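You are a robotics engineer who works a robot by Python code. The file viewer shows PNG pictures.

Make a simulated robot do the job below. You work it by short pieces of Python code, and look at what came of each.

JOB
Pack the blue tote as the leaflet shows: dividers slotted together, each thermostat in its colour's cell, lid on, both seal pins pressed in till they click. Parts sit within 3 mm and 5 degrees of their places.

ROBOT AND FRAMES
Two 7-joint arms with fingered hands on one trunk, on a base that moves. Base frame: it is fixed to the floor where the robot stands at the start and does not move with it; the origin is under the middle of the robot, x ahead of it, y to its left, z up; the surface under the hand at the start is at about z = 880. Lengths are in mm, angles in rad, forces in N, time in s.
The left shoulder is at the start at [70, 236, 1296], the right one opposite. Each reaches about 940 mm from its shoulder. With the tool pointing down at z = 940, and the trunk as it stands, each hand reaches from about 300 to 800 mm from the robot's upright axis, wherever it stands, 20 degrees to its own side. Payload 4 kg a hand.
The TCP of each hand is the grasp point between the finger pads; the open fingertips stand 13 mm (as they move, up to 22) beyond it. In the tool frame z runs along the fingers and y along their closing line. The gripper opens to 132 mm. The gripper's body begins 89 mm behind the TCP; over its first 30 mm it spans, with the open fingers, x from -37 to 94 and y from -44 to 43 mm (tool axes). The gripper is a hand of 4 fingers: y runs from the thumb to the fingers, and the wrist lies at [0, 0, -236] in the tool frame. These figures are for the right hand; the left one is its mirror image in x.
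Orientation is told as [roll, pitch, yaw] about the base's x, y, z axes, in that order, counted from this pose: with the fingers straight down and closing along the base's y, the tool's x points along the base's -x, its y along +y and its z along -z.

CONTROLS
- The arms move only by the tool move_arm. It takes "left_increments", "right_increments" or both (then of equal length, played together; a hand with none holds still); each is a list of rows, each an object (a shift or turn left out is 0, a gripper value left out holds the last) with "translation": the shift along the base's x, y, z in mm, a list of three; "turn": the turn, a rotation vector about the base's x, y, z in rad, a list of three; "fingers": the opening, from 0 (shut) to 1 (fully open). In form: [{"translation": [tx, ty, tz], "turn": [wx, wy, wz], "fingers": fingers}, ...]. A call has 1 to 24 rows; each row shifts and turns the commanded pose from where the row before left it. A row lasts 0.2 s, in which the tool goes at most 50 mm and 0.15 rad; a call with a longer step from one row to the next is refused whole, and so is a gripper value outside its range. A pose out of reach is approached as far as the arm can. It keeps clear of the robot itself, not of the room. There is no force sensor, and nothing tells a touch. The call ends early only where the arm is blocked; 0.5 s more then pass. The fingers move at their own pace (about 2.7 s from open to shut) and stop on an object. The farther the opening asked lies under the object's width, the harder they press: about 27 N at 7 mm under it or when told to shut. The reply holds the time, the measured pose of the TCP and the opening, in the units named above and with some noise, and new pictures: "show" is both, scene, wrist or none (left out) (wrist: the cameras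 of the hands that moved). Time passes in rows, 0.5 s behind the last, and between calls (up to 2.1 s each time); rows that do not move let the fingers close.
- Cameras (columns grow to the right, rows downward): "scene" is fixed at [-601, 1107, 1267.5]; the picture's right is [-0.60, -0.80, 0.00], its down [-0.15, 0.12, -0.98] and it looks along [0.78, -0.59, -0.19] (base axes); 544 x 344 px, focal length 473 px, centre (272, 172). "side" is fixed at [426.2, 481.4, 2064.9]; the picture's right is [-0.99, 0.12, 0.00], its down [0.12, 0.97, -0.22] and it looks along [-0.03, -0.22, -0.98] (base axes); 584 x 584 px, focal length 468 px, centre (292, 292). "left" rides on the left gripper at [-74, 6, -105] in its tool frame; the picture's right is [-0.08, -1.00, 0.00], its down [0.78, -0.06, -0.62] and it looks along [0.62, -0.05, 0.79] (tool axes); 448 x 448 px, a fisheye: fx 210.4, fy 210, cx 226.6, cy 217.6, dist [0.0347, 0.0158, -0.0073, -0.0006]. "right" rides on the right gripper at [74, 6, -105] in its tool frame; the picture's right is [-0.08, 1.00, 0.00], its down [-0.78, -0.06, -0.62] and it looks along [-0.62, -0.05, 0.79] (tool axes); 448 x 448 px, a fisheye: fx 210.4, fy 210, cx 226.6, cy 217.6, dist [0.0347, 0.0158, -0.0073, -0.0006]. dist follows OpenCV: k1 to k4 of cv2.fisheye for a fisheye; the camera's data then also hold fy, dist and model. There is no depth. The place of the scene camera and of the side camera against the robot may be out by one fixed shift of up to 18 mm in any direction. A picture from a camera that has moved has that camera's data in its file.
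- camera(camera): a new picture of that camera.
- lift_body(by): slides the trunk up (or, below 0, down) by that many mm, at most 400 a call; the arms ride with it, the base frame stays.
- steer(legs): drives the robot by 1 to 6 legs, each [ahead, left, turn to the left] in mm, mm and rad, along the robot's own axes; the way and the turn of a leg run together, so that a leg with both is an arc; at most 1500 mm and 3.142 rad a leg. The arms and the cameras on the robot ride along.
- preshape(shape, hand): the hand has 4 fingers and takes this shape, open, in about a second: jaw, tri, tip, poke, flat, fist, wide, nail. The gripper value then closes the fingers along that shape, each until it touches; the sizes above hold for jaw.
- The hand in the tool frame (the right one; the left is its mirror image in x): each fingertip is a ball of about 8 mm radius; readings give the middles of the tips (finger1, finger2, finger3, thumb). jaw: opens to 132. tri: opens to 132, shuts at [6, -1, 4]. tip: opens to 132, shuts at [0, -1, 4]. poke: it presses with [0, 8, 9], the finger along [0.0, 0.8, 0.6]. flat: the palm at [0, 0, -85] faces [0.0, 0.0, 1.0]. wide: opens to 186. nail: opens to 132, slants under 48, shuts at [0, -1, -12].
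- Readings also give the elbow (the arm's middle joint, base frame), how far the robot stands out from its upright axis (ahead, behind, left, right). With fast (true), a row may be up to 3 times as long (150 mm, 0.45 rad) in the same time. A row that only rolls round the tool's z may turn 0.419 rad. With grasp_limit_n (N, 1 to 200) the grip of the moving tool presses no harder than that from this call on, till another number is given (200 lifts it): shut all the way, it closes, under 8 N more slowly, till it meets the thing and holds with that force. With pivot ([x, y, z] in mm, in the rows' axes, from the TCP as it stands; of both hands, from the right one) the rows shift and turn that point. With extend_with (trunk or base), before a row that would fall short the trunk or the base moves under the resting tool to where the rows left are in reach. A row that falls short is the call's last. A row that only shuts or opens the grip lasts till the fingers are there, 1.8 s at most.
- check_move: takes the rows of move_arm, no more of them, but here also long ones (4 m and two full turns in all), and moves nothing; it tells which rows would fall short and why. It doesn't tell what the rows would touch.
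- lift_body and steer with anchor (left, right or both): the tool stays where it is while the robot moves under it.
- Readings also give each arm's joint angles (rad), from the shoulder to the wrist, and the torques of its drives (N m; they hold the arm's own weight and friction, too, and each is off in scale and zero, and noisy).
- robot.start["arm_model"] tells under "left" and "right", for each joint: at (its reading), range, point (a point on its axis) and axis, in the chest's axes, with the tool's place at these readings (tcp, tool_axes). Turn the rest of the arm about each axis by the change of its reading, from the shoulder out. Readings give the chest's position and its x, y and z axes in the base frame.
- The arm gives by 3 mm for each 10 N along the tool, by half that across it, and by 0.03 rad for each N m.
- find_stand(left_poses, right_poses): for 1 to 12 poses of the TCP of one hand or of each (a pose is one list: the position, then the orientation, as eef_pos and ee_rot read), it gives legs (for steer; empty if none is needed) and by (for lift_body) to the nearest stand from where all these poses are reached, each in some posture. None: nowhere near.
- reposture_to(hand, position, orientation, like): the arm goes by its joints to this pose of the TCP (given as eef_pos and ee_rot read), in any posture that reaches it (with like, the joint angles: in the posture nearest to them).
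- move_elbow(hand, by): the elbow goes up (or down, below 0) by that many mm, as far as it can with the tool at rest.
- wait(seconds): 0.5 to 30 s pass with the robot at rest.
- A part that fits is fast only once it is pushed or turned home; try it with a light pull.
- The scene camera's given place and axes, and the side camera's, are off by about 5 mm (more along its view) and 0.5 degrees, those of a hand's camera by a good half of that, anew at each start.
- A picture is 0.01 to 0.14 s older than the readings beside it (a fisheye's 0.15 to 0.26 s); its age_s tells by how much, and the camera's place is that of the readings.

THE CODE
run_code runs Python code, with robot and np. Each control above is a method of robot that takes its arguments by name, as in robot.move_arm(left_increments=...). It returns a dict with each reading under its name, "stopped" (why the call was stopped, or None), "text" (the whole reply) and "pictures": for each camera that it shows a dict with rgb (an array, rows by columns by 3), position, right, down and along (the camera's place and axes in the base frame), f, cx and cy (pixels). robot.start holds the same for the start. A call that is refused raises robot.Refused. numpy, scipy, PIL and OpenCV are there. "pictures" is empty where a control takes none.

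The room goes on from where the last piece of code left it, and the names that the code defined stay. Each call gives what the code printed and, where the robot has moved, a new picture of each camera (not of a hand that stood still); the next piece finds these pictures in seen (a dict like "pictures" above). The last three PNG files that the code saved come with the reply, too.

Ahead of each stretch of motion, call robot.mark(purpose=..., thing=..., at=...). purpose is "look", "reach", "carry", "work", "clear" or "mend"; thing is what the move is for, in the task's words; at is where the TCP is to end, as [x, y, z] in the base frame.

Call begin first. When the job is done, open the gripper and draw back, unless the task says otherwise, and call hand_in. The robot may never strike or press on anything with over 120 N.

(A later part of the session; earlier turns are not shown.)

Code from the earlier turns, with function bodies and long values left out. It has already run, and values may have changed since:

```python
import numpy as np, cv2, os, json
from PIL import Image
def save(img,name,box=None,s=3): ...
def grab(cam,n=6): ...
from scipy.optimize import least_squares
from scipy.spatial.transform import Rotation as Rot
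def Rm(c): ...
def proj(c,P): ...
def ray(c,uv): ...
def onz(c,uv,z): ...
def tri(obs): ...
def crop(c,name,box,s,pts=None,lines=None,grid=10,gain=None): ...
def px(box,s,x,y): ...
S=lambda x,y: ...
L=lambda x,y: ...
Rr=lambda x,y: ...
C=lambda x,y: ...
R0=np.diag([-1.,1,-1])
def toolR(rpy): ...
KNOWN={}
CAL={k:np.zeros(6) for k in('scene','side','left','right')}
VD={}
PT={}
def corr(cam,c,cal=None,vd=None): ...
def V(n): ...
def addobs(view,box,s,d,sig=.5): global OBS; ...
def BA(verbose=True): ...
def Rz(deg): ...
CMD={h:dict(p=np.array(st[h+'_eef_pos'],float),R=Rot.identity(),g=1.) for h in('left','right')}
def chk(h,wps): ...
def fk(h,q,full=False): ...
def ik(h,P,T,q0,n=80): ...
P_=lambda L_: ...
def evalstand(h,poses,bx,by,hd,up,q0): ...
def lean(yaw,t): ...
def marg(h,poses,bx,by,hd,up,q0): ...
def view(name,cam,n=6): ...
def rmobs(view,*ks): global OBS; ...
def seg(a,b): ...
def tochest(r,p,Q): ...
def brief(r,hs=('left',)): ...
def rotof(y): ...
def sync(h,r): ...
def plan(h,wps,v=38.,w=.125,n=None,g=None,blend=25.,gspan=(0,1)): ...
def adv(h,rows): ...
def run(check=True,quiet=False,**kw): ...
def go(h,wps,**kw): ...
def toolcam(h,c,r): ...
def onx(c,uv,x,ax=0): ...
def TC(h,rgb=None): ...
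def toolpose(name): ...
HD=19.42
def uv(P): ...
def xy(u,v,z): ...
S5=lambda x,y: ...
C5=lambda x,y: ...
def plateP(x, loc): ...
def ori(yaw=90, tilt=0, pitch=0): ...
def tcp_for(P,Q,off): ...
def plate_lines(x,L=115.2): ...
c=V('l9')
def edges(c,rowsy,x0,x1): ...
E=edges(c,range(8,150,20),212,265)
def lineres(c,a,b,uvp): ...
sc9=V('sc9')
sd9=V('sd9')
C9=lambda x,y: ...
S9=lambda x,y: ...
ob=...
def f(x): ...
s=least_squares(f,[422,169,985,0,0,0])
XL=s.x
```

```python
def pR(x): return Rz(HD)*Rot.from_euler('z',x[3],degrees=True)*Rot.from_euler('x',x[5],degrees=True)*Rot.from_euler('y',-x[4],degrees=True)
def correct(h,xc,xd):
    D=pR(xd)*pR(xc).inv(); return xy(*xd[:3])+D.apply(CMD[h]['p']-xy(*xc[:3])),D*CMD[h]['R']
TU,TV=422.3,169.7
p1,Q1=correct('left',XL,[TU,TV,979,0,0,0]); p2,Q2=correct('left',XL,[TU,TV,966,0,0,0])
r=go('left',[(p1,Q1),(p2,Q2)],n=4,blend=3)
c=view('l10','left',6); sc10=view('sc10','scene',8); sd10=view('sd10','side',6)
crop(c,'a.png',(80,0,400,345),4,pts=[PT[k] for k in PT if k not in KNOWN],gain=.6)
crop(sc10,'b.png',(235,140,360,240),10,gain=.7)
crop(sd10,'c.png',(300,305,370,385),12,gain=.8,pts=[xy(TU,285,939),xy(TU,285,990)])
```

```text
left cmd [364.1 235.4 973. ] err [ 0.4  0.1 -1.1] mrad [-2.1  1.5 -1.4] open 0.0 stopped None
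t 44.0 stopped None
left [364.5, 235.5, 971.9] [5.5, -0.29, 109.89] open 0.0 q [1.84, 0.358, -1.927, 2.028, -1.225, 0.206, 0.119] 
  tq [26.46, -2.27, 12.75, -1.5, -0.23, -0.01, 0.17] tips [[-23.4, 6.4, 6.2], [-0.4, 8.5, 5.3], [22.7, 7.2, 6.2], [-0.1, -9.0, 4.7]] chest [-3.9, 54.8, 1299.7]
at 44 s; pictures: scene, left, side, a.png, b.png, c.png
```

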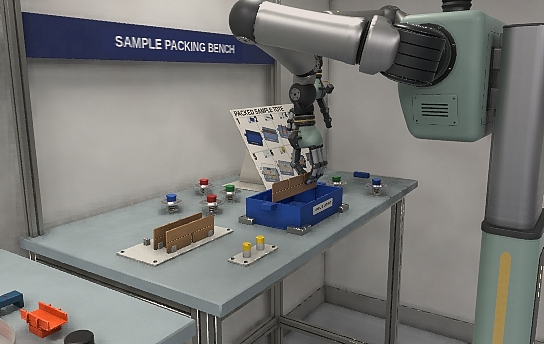

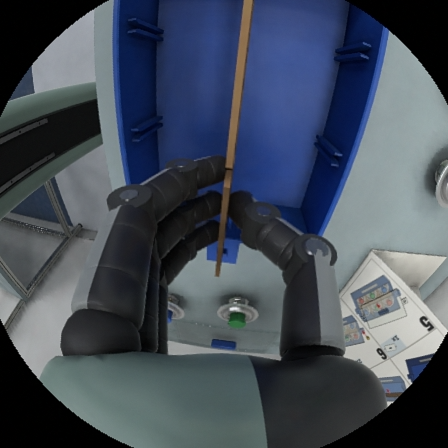

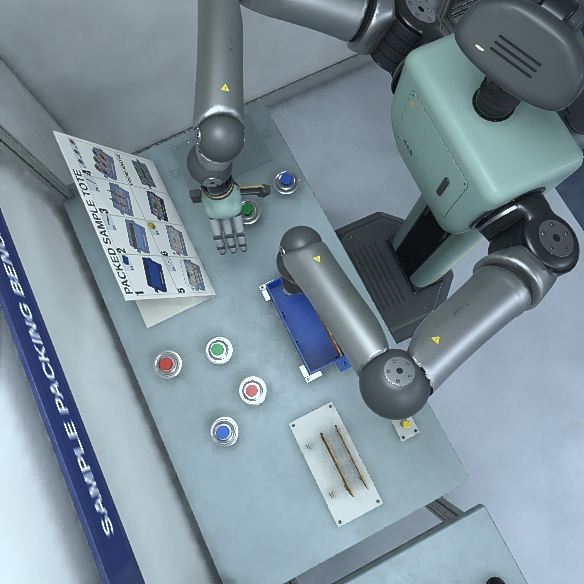

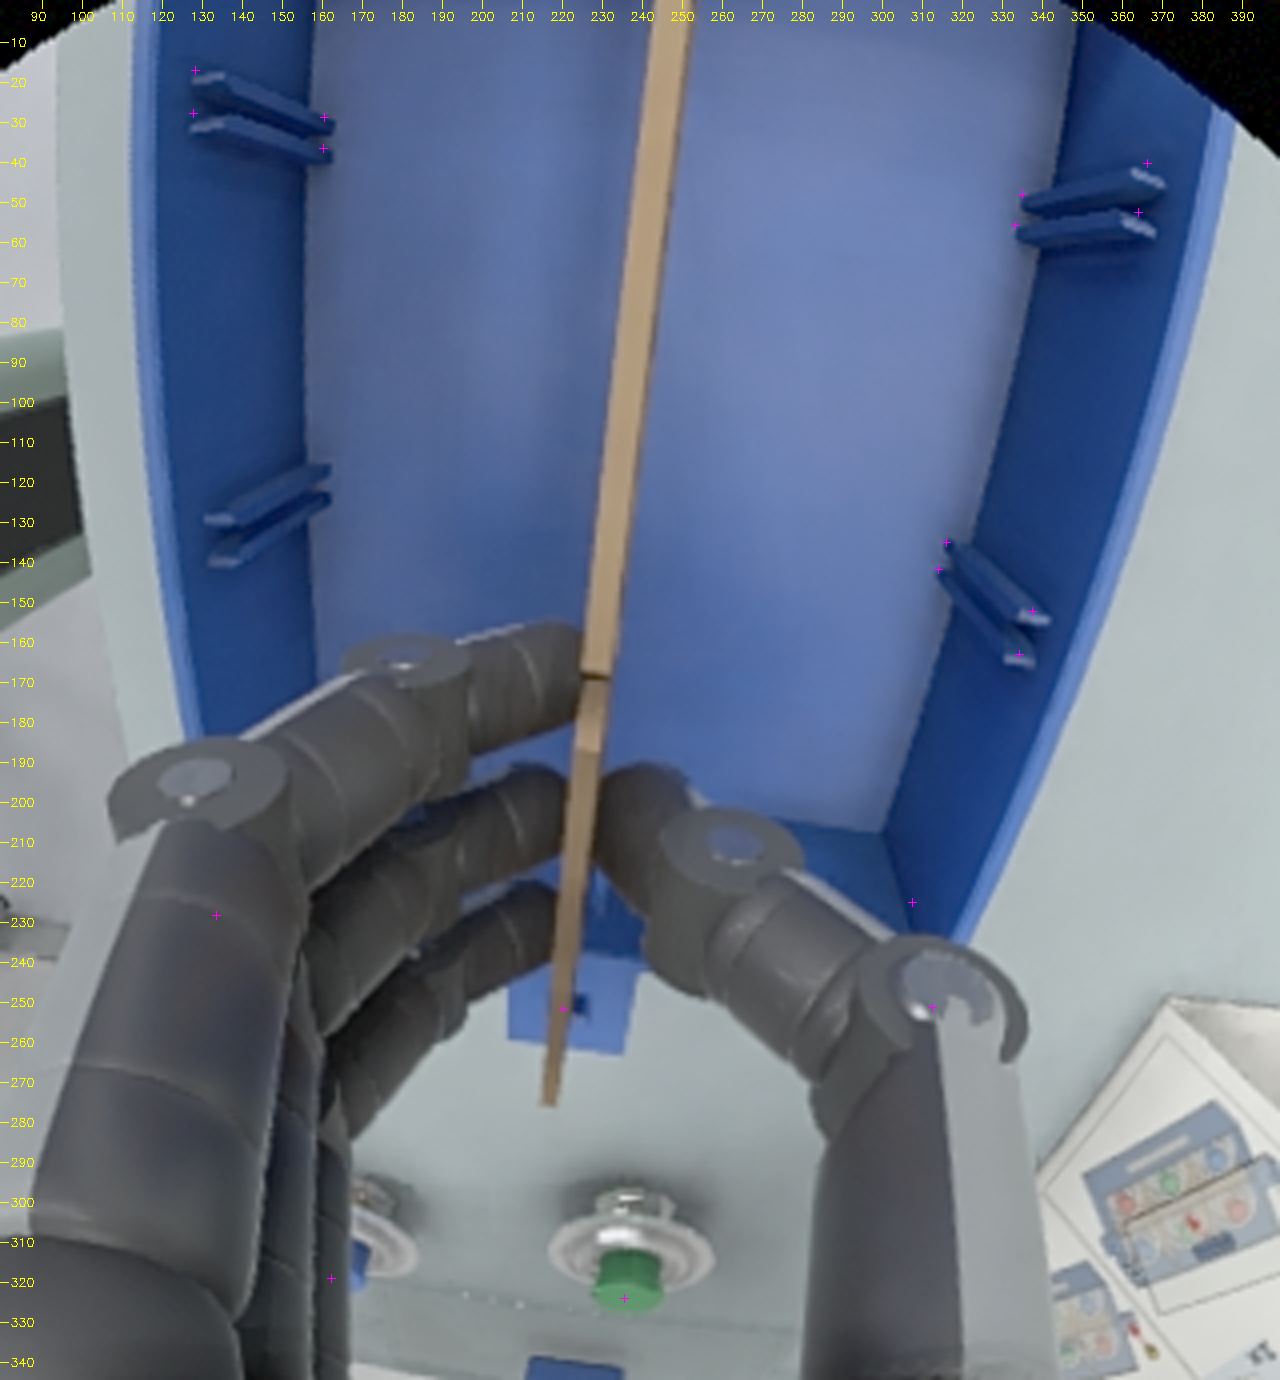

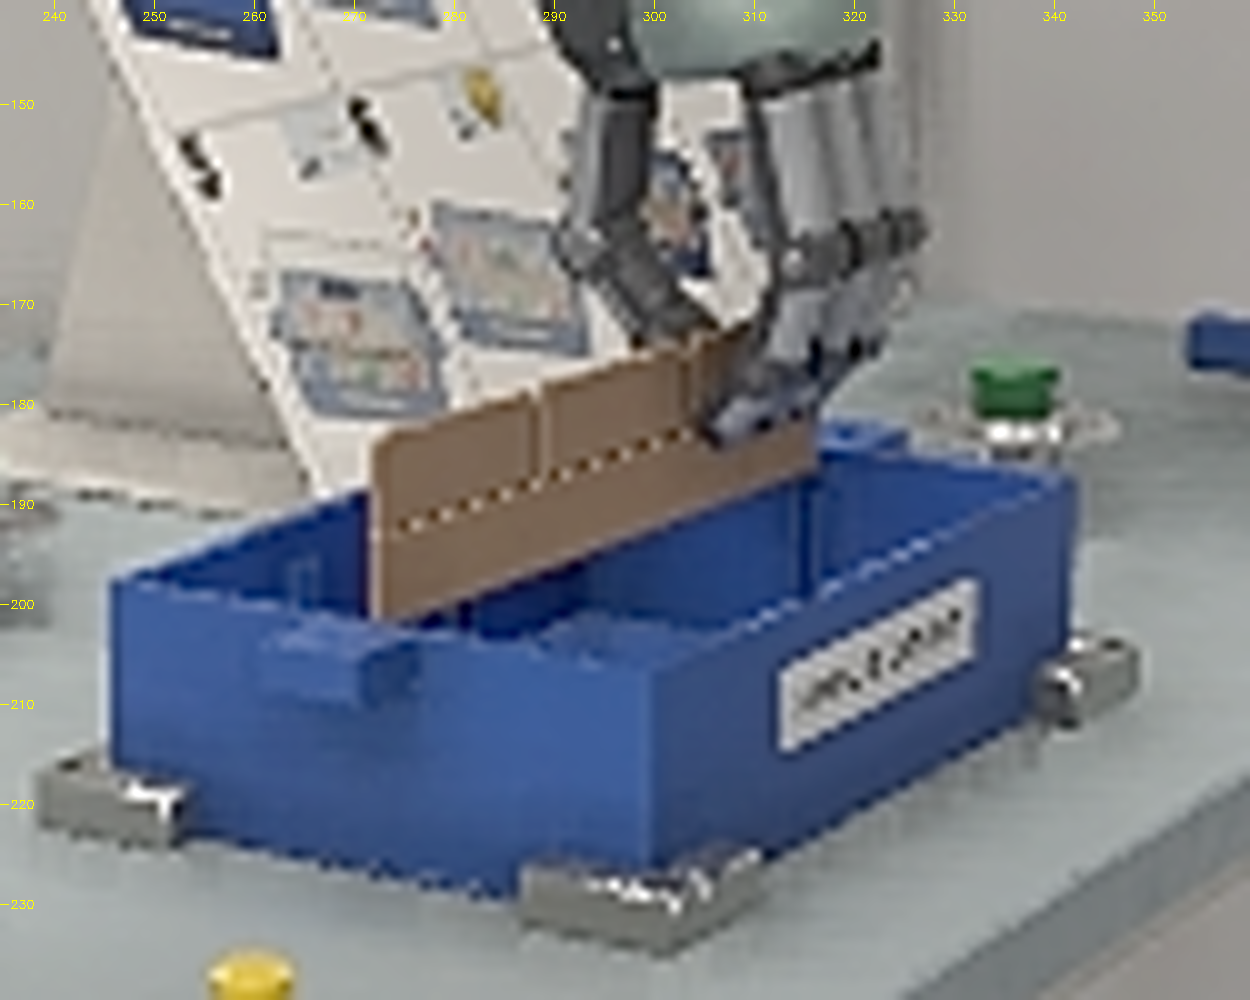

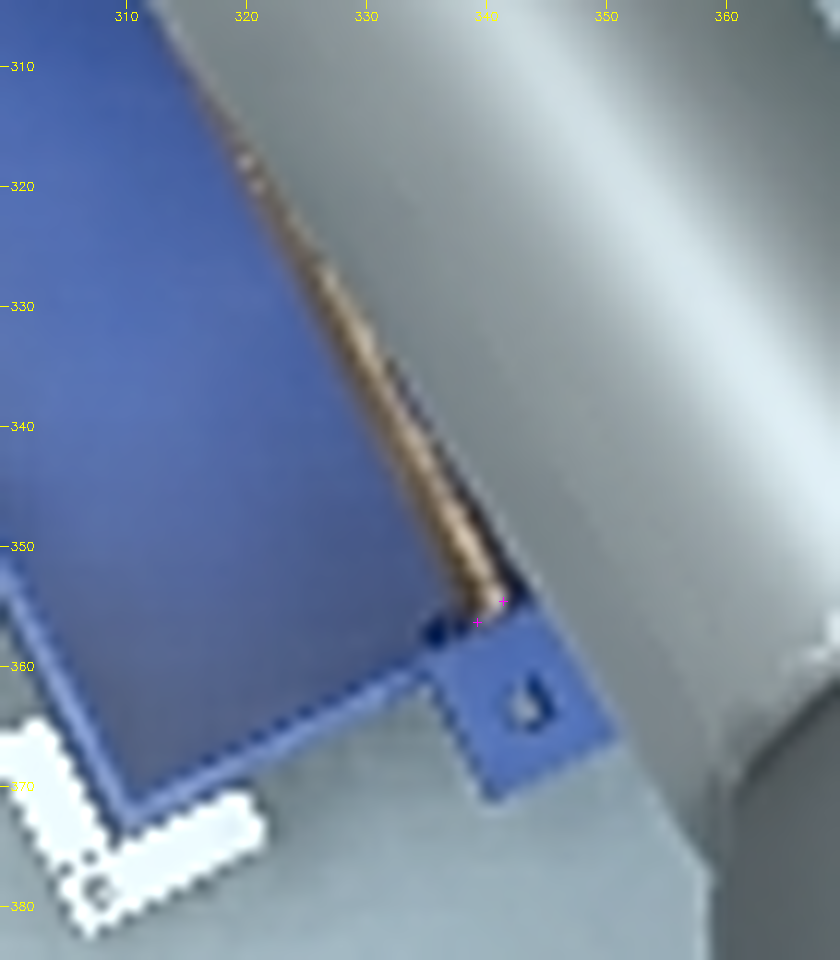

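```python
addobs('l10',(80,0),4,dict(gNLa=(208,79),gNLb=(206,125),gFLa=(1148,179),gFLb=(1139,228),gFRa=(1033,618),gFRb=(1020,661),bNLa=(333,125),bNLb=(332,157),bFLa=(1021,203),bFLb=(1017,234),bFRa=(946,547),bFRb=(939,574),holeR=(569,1005,.8),greenR=(628,1295)))
BA(False); print(VD['l10'])
def held(view0,x0,view1):
    p0,T0=toolpose(view0); p1,T1=toolpose(view1); D=T1@T0.T
    cc=p1+D@(xy(*x0[:3])-p0); R=Rz(-HD)*Rot.from_matrix(D)*pR(x0); e=R.as_euler('ZXY',degrees=True)
    return np.r_[uv(cc),e[0],-e[2],e[1]]
print(edges(V('l10'),range(8,150,40),212,265))
X10=held('l9',XL,'l10'); print(np.round(X10,2).tolist())
for l in((0,-115.2,-24),(0,115.2,-24)): print(l,uv(plateP(X10,l)))
print(uv(PT['holeL']),uv(PT['holeR']))
```

```text
[-1.   0.2  0.9 -0.4  0.4 -0.1]
[[  8.  242.1 252.6]
 [ 48.  237.6 247.6]
 [ 88.  233.2 242.7]
 [128.  228.7 237.8]]
[422.46, 170.74, 966.55, -0.23, -0.22, 0.24]
(0, -115.2, -24) [421.9  55.6 942.1]
(0, 115.2, -24) [422.8 286.  943. ]
[422.3 304.6 946.7] [422.3  35.1 946.6]
at 44 s; pictures: none, as the robot has not moved
```

```python
p=uv(CMD['left']['p'])
r=go('left',[(xy(p[0],p[1]-.8,p[2]-18),None)],n=4)
c=view('l11','left',4); sc11=view('sc11','scene',8)
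print(edges(c,range(8,150,40),212,265))
X11=held('l9',XL,'l11'); print(X11)
crop(c,'a.png',(160,120,300,300),5,gain=.6)
crop(sc11,'b.png',(235,140,360,240),10,gain=.7,lines=plate_lines(X11))
```

```text
left cmd [364.4 234.6 955. ] err [ 0.5 -0.3 -1.7] mrad [-2.4  2.5 -2.4] open 0.0 stopped None
t 45.2 stopped None
left [364.9, 234.3, 953.3] [5.56, -0.29, 109.84] open 0.0 q [1.805, 0.349, -1.946, 2.011, -1.208, 0.169, 0.108] 
  tq [25.86, -1.52, 12.59, -1.51, -0.22, -0.12, 0.09] tips [[-23.4, 6.4, 6.2], [-0.4, 8.5, 5.3], [22.7, 7.2, 6.2], [-0.1, -9.0, 4.7]] chest [-4.0, 54.8, 1299.7]
[[  8.  238.3 251.9]
 [ 48.  234.  247.2]
 [ 88.  229.9 242.6]
 [128.  225.9 237.9]]
[422.6 169.3 949.5  -0.3  -0.1   0.1]
at 45 s; pictures: scene, left, side, a.png, b.png
```

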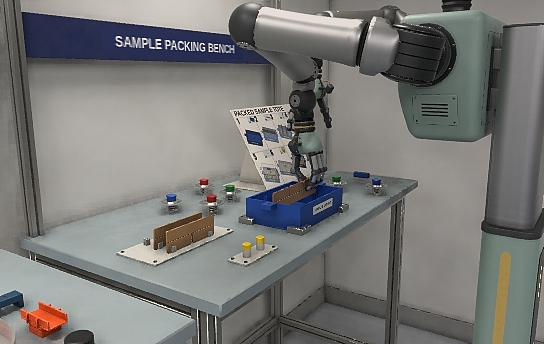

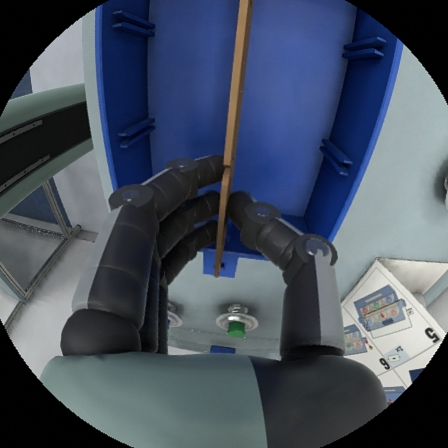

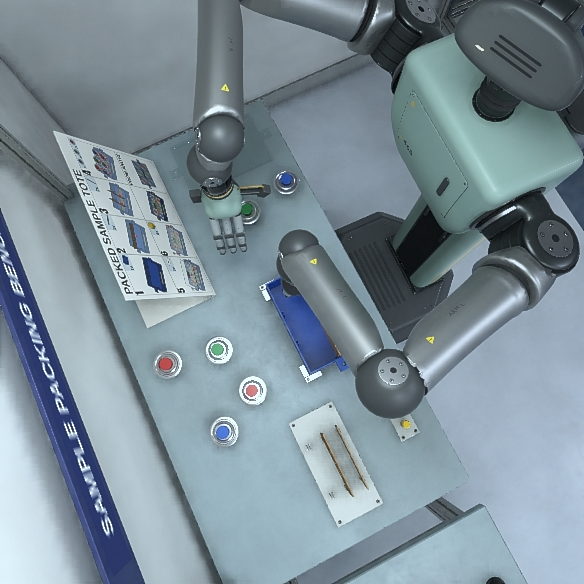

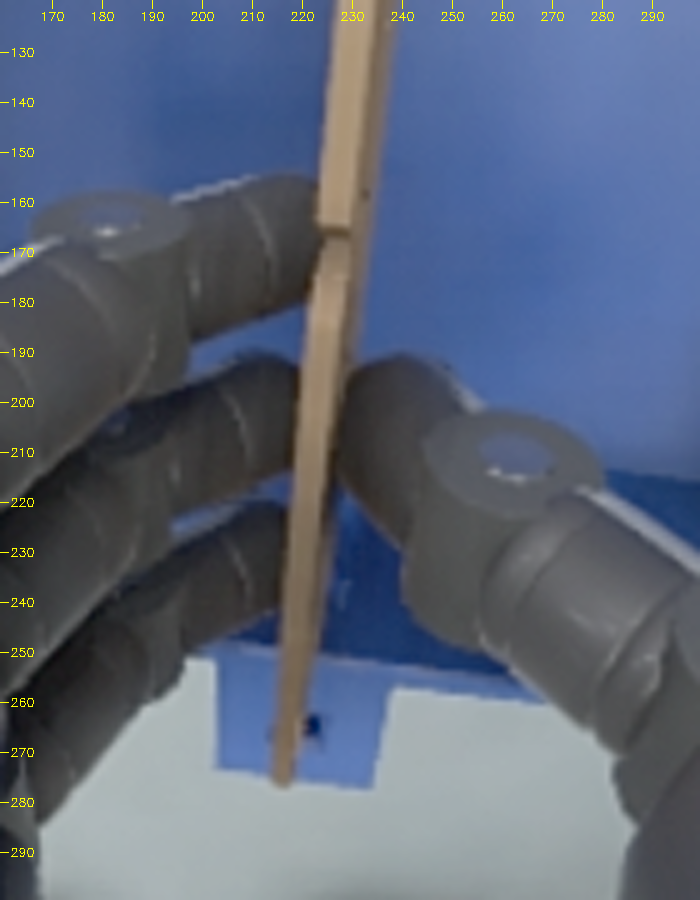

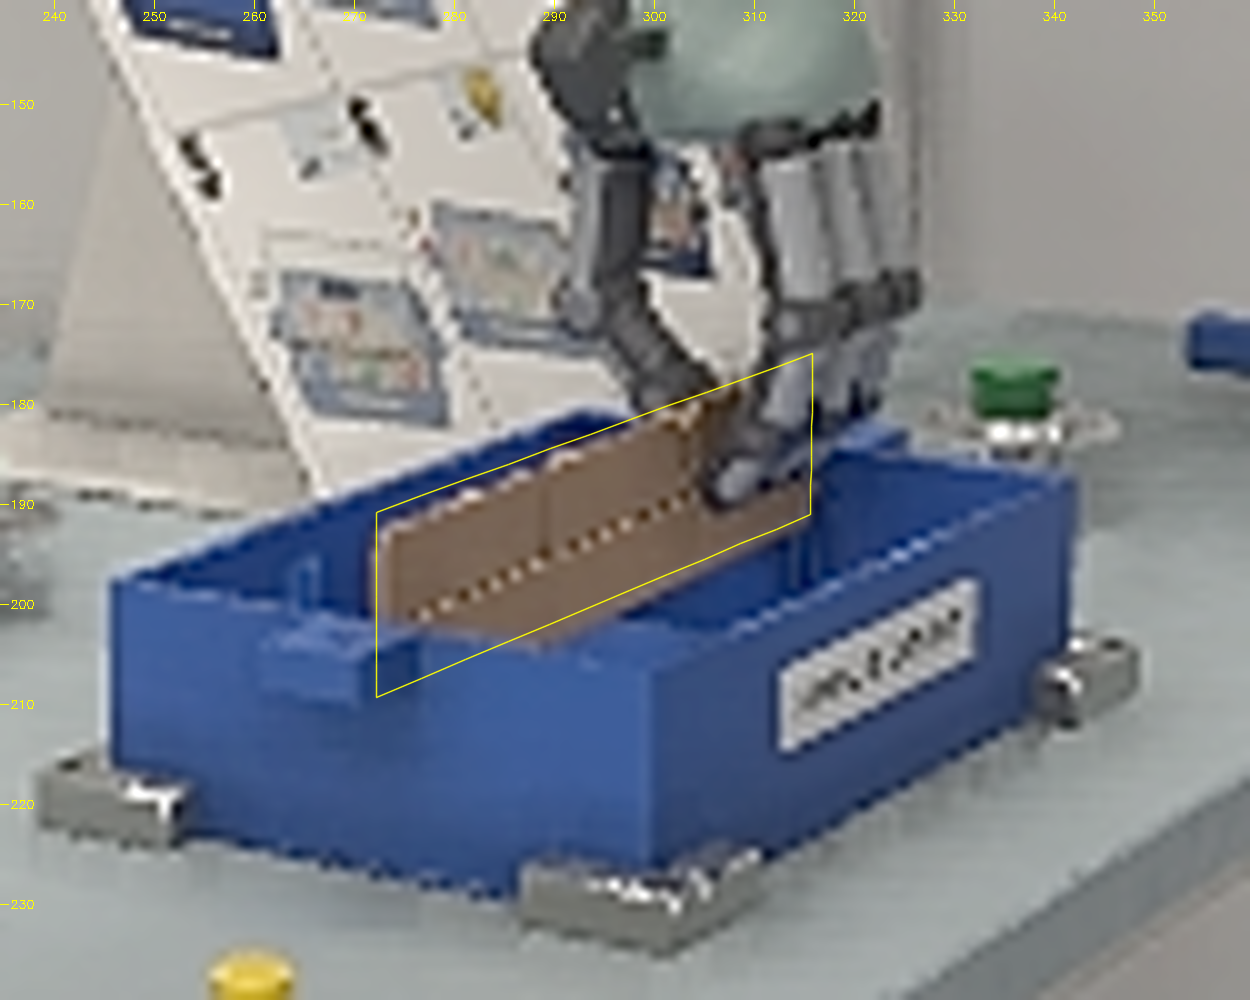

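```python
p=uv(CMD['left']['p'])
r=go('left',[(xy(p[0]+.7,p[1],p[2]-8),None),(xy(p[0]+.7,p[1],p[2]-37),None)],n=7,blend=3)
c=view('l12','left',4); sc12=view('sc12','scene',8); sd12=view('sd12','side',4)
print(edges(c,range(8,150,40),212,265))
X12=held('l9',XL,'l12'); print(X12)
crop(c,'a.png',(60,0,448,345),3.5,gain=.6,pts=[PT[k] for k in PT if k not in KNOWN])
crop(sc12,'b.png',(235,140,360,240),10,gain=.7,lines=plate_lines([TU,TV,911,0,0,0]))
crop(sd12,'c.png',(250,245,390,390),7,gain=.8)
```

```text
left cmd [365.1 234.8 918. ] err [-0.2 -0.6 -1.7] mrad [-1.1  1.9 -1.4] open 0.0 stopped None
t 47.0 stopped None
left [364.9, 234.2, 916.3] [5.5, -0.34, 109.89] open 0.0 q [1.733, 0.33, -1.988, 1.97, -1.175, 0.096, 0.082] 
  tq [26.05, -2.02, 12.28, -0.99, -0.13, -0.04, 0.1] tips [[-23.4, 6.4, 6.2], [-0.4, 8.5, 5.3], [22.7, 7.2, 6.2], [-0.1, -9.0, 4.7]] chest [-3.8, 54.8, 1299.7]
[[  8.  238.2 251. ]
 [ 48.  234.  246.3]
 [ 88.  230.1 241.6]
 [128.  226.1 237.2]]
[423.1 169.  911.5  -0.2  -0.1   0.2]
at 47 s; pictures: scene, left, side, a.png, b.png, c.png
```

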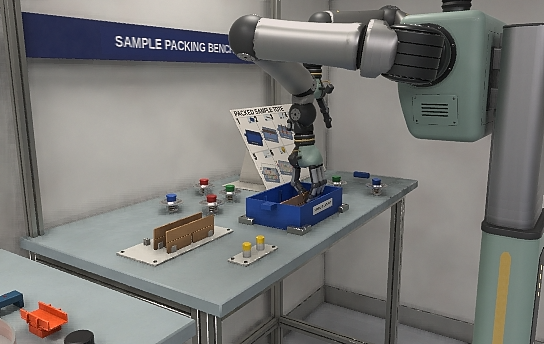

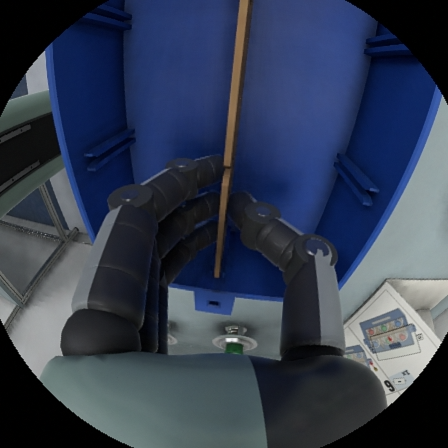

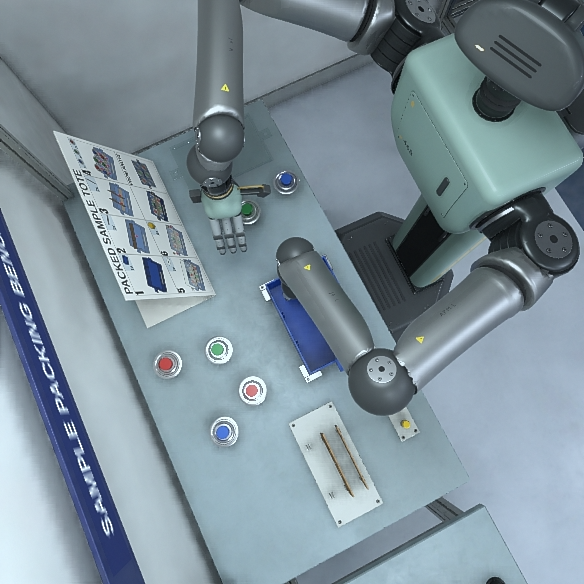

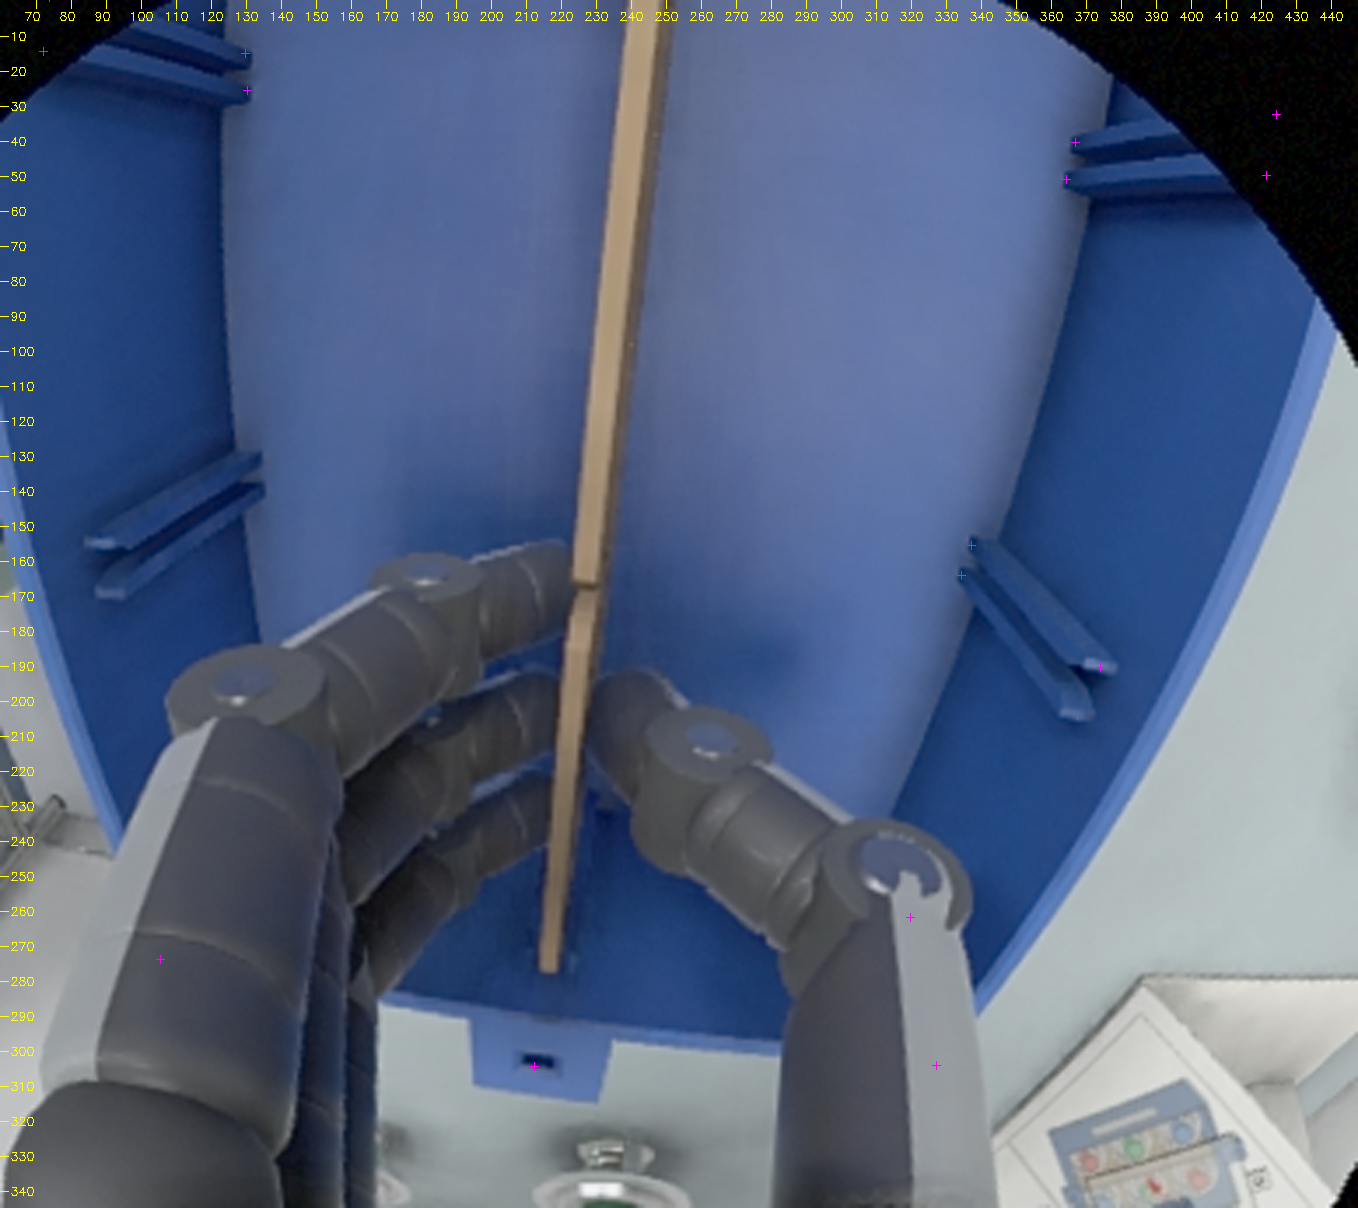

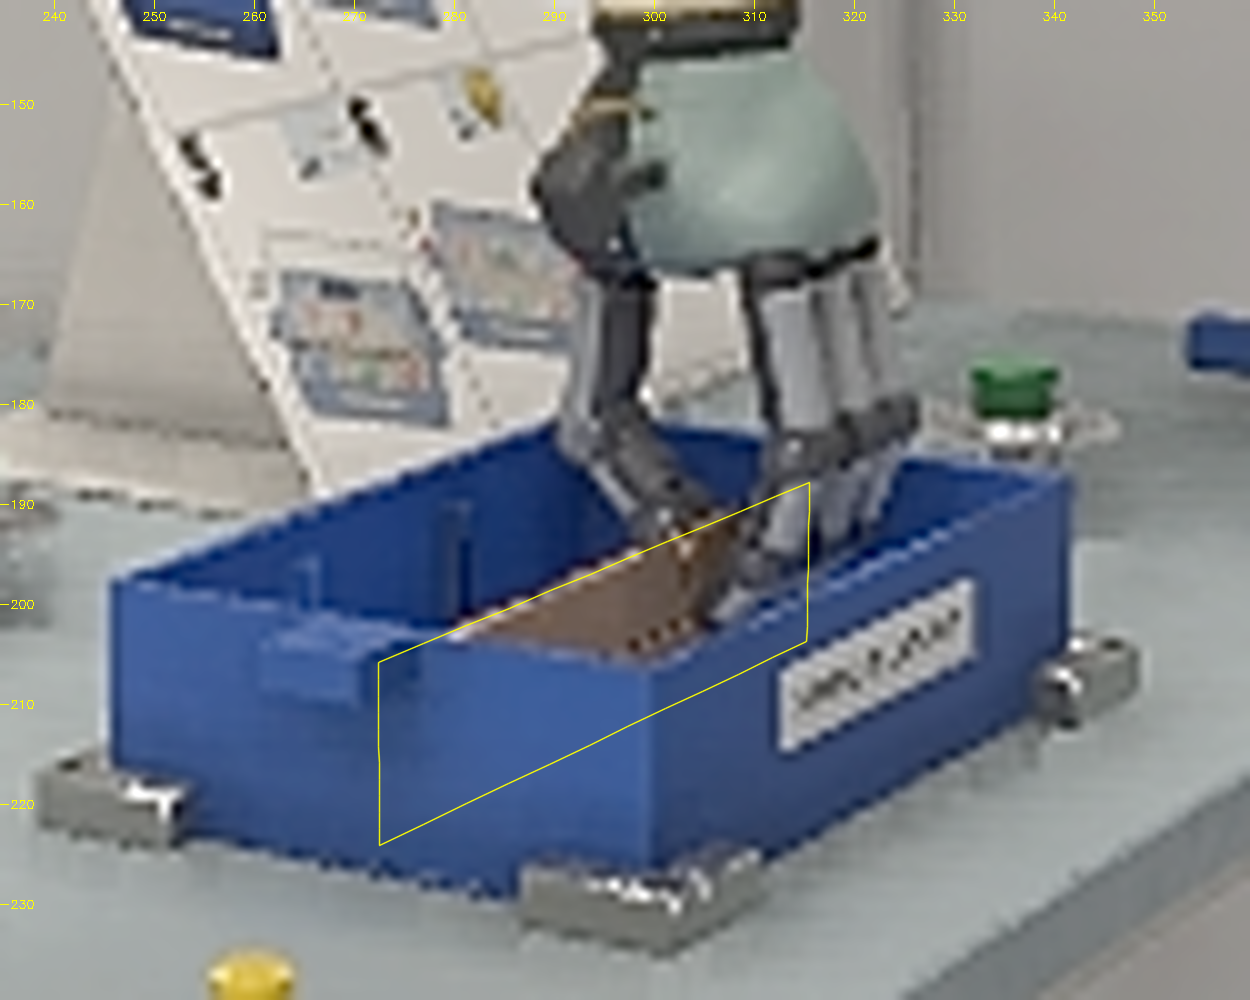

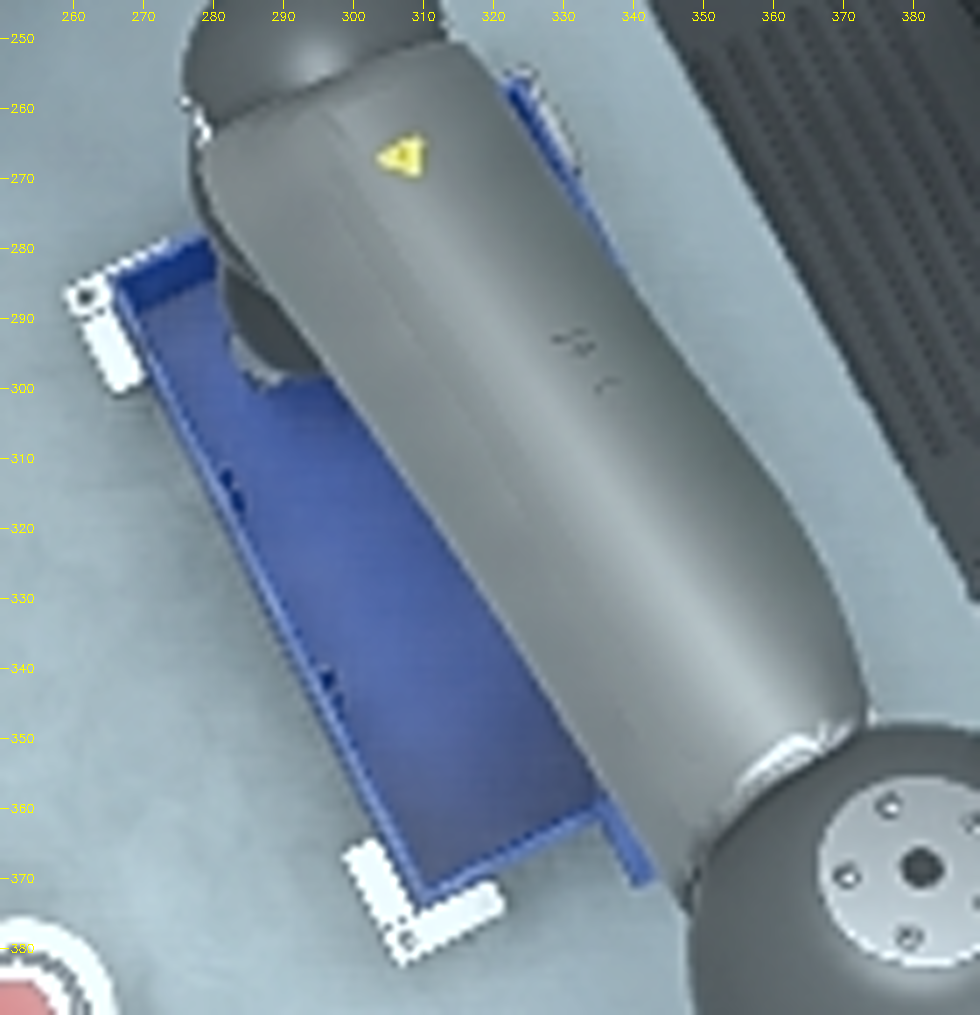

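```python
robot.mark(purpose='work',thing='long divider',at=(CMD['left']['p']-[0,0,4]).tolist())
r=go('left',[(CMD['left']['p']-[0,0,4],None)],n=2)
c=view('l13','left',4); sc13=view('sc13','scene',8)
print(edges(c,range(8,150,40),212,265))
def side_by(cs,name,box,s,gain=.6):
    ims=[cv2.resize(np.ascontiguousarray((255*(c['rgb'][box[1]:box[3],box[0]:box[2]]/255.)**gain).astype(np.uint8)),None,fx=s,fy=s,interpolation=cv2.INTER_CUBIC) for c in cs]
    Image.fromarray(np.hstack(ims)).save(name)
side_by([V('l9'),V('l12'),c],'a.png',(190,150,260,320),6)
side_by([sc12,sc13],'b.png',(270,175,330,215),12)
```

```text
left cmd [365.1 234.8 914. ] err [-0.2 -0.3  1.5] mrad [ 1.1  1.6 -2.4] open 0.0 stopped None
t 47.6 stopped None
left [364.9, 234.5, 915.5] [5.44, -0.46, 109.84] open 0.0 q [1.728, 0.328, -1.991, 1.965, -1.173, 0.091, 0.079] 
  tq [23.69, -1.74, 10.51, -1.23, 0.05, -0.15, 0.06] tips [[-23.4, 6.4, 6.2], [-0.4, 8.5, 5.3], [23.0, 7.0, 4.7], [-0.1, -9.0, 4.7]] chest [-4.2, 54.8, 1299.8]
[[  8.  238.6 250.6]
 [ 48.  234.5 246.1]
 [ 88.  230.3 241.4]
 [128.  226.6 237.1]]
at 48 s; pictures: scene, side, a.png, b.png
```

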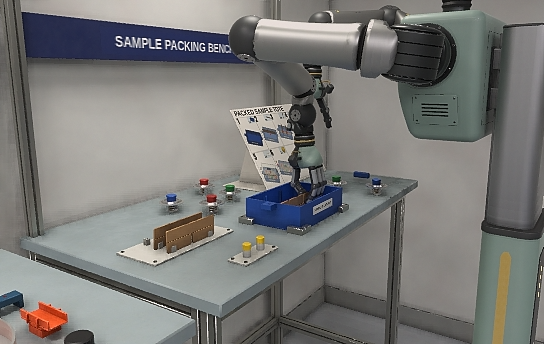

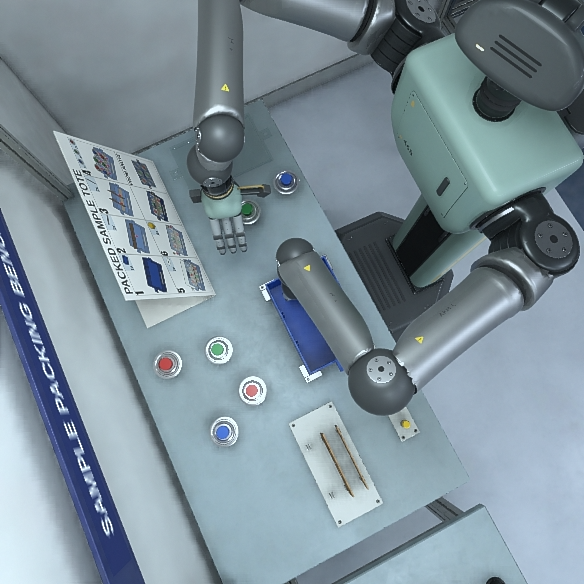

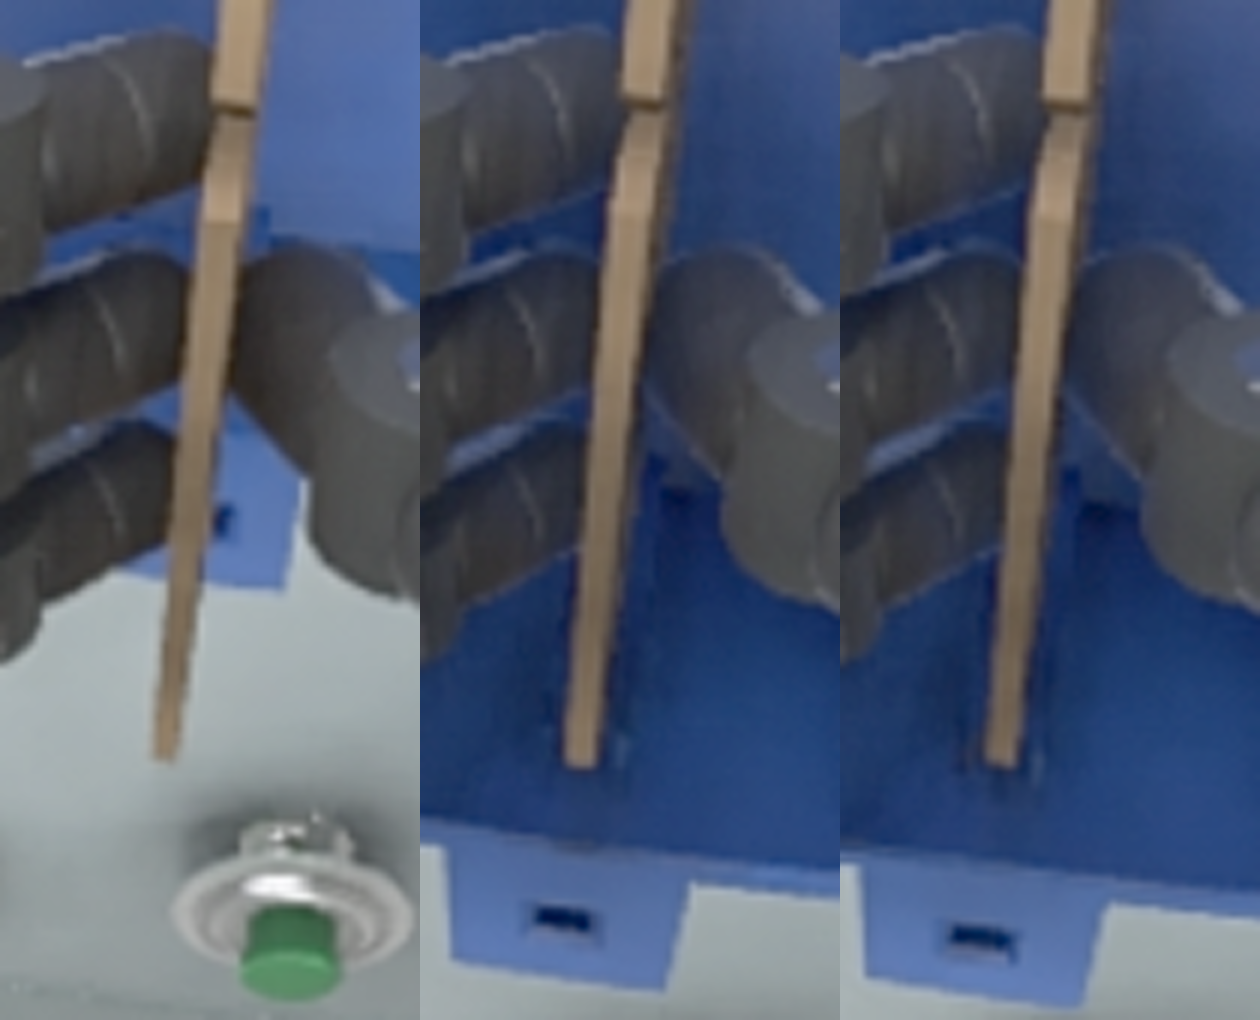

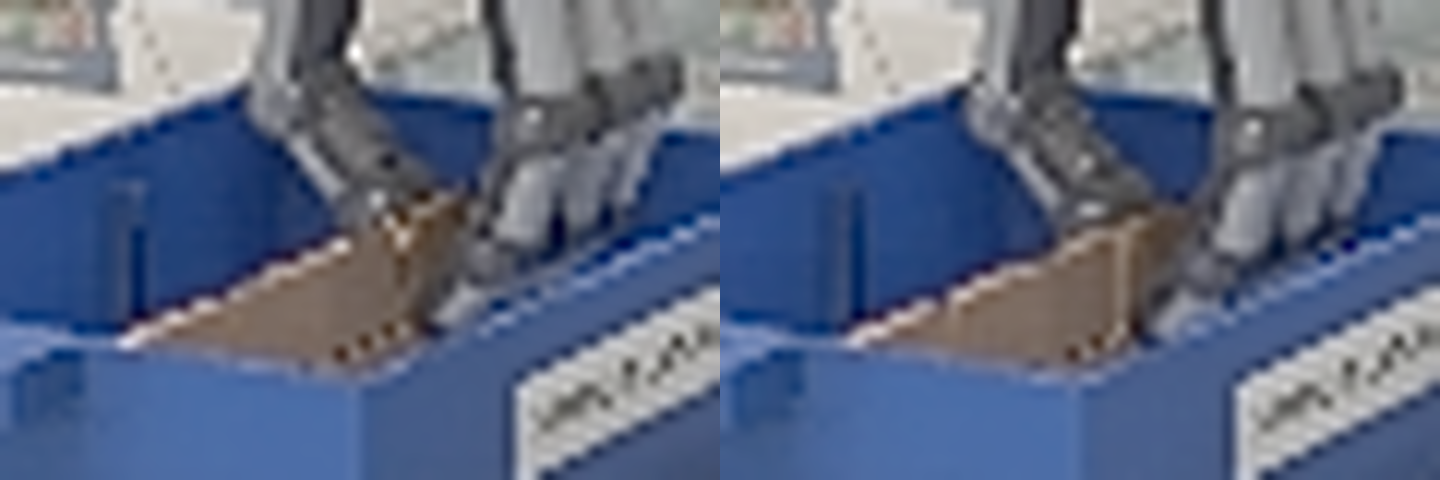

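```python
p9,T9=toolpose('l9'); print('plate in tool',T9.T@(xy(*XL[:3])-p9),T9.T@pR(XL).as_matrix()[:,2]*1e3)
robot.mark(purpose='clear',thing='long divider',at=xy(421,101,975).tolist())
p=uv(CMD['left']['p'])
r=run(left=[dict(translation=[0,0,1.5],fingers=16/132),dict()],quiet=True)
robot.mark(purpose='reach',thing='short divider',at=xy(538,460,925).tolist())
Qs=ori(90,-9)
r=go('left',[(xy(p[0],p[1],985),None),(xy(540,460,985),Qs),(xy(540,460,958),Qs)],v=40,blend=22)
c=view('l14','left',6); sd14=view('sd14','side',6); sc14=view('sc14','scene',6)
crop(c,'a.png',(100,0,350,330),4,gain=.6,pts=[PT[k] for k in PT if k not in KNOWN])
crop(sd14,'b.png',(250,245,390,390),7,gain=.8,pts=[xy(TU,TV+s*115.2,935) for s in(-1,1)]+[xy(TU,TV+s*39,935) for s in(-1,1)])
crop(sc14,'c.png',(130,150,350,265),6.5,gain=.7)
```

```text
plate in tool [-68.6  -1.5   7.3] [  -3.6   93.6 -995.6]
left cmd [365.1 234.8 915.5] err [-0.4 -0.3 -0.5] mrad [ 0.4  3.5 -2.4] open 1.3 stopped None
left cmd [356.3 613.4 958. ] err [ 0.6 -1.1  0.2] mrad [ 2.9  0.9 -0.7] open 14.7 stopped None
t 52.5 stopped None
left [356.9, 612.3, 958.2] [9.0, -0.17, 109.38] open 14.7 q [1.955, 0.895, -2.285, 1.496, -1.316, 0.349, -1.009] 
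  tq [26.14, -6.13, 11.62, -2.55, -0.48, 0.07, 0.08] tips [[-23.2, 16.8, 5.6], [0.7, 16.5, 5.4], [23.7, 16.5, 5.0], [-0.1, -18.8, 4.2]] chest [-4.0, 56.9, 1294.3]
at 53 s; pictures: scene, left, side, a.png, b.png, c.png
```

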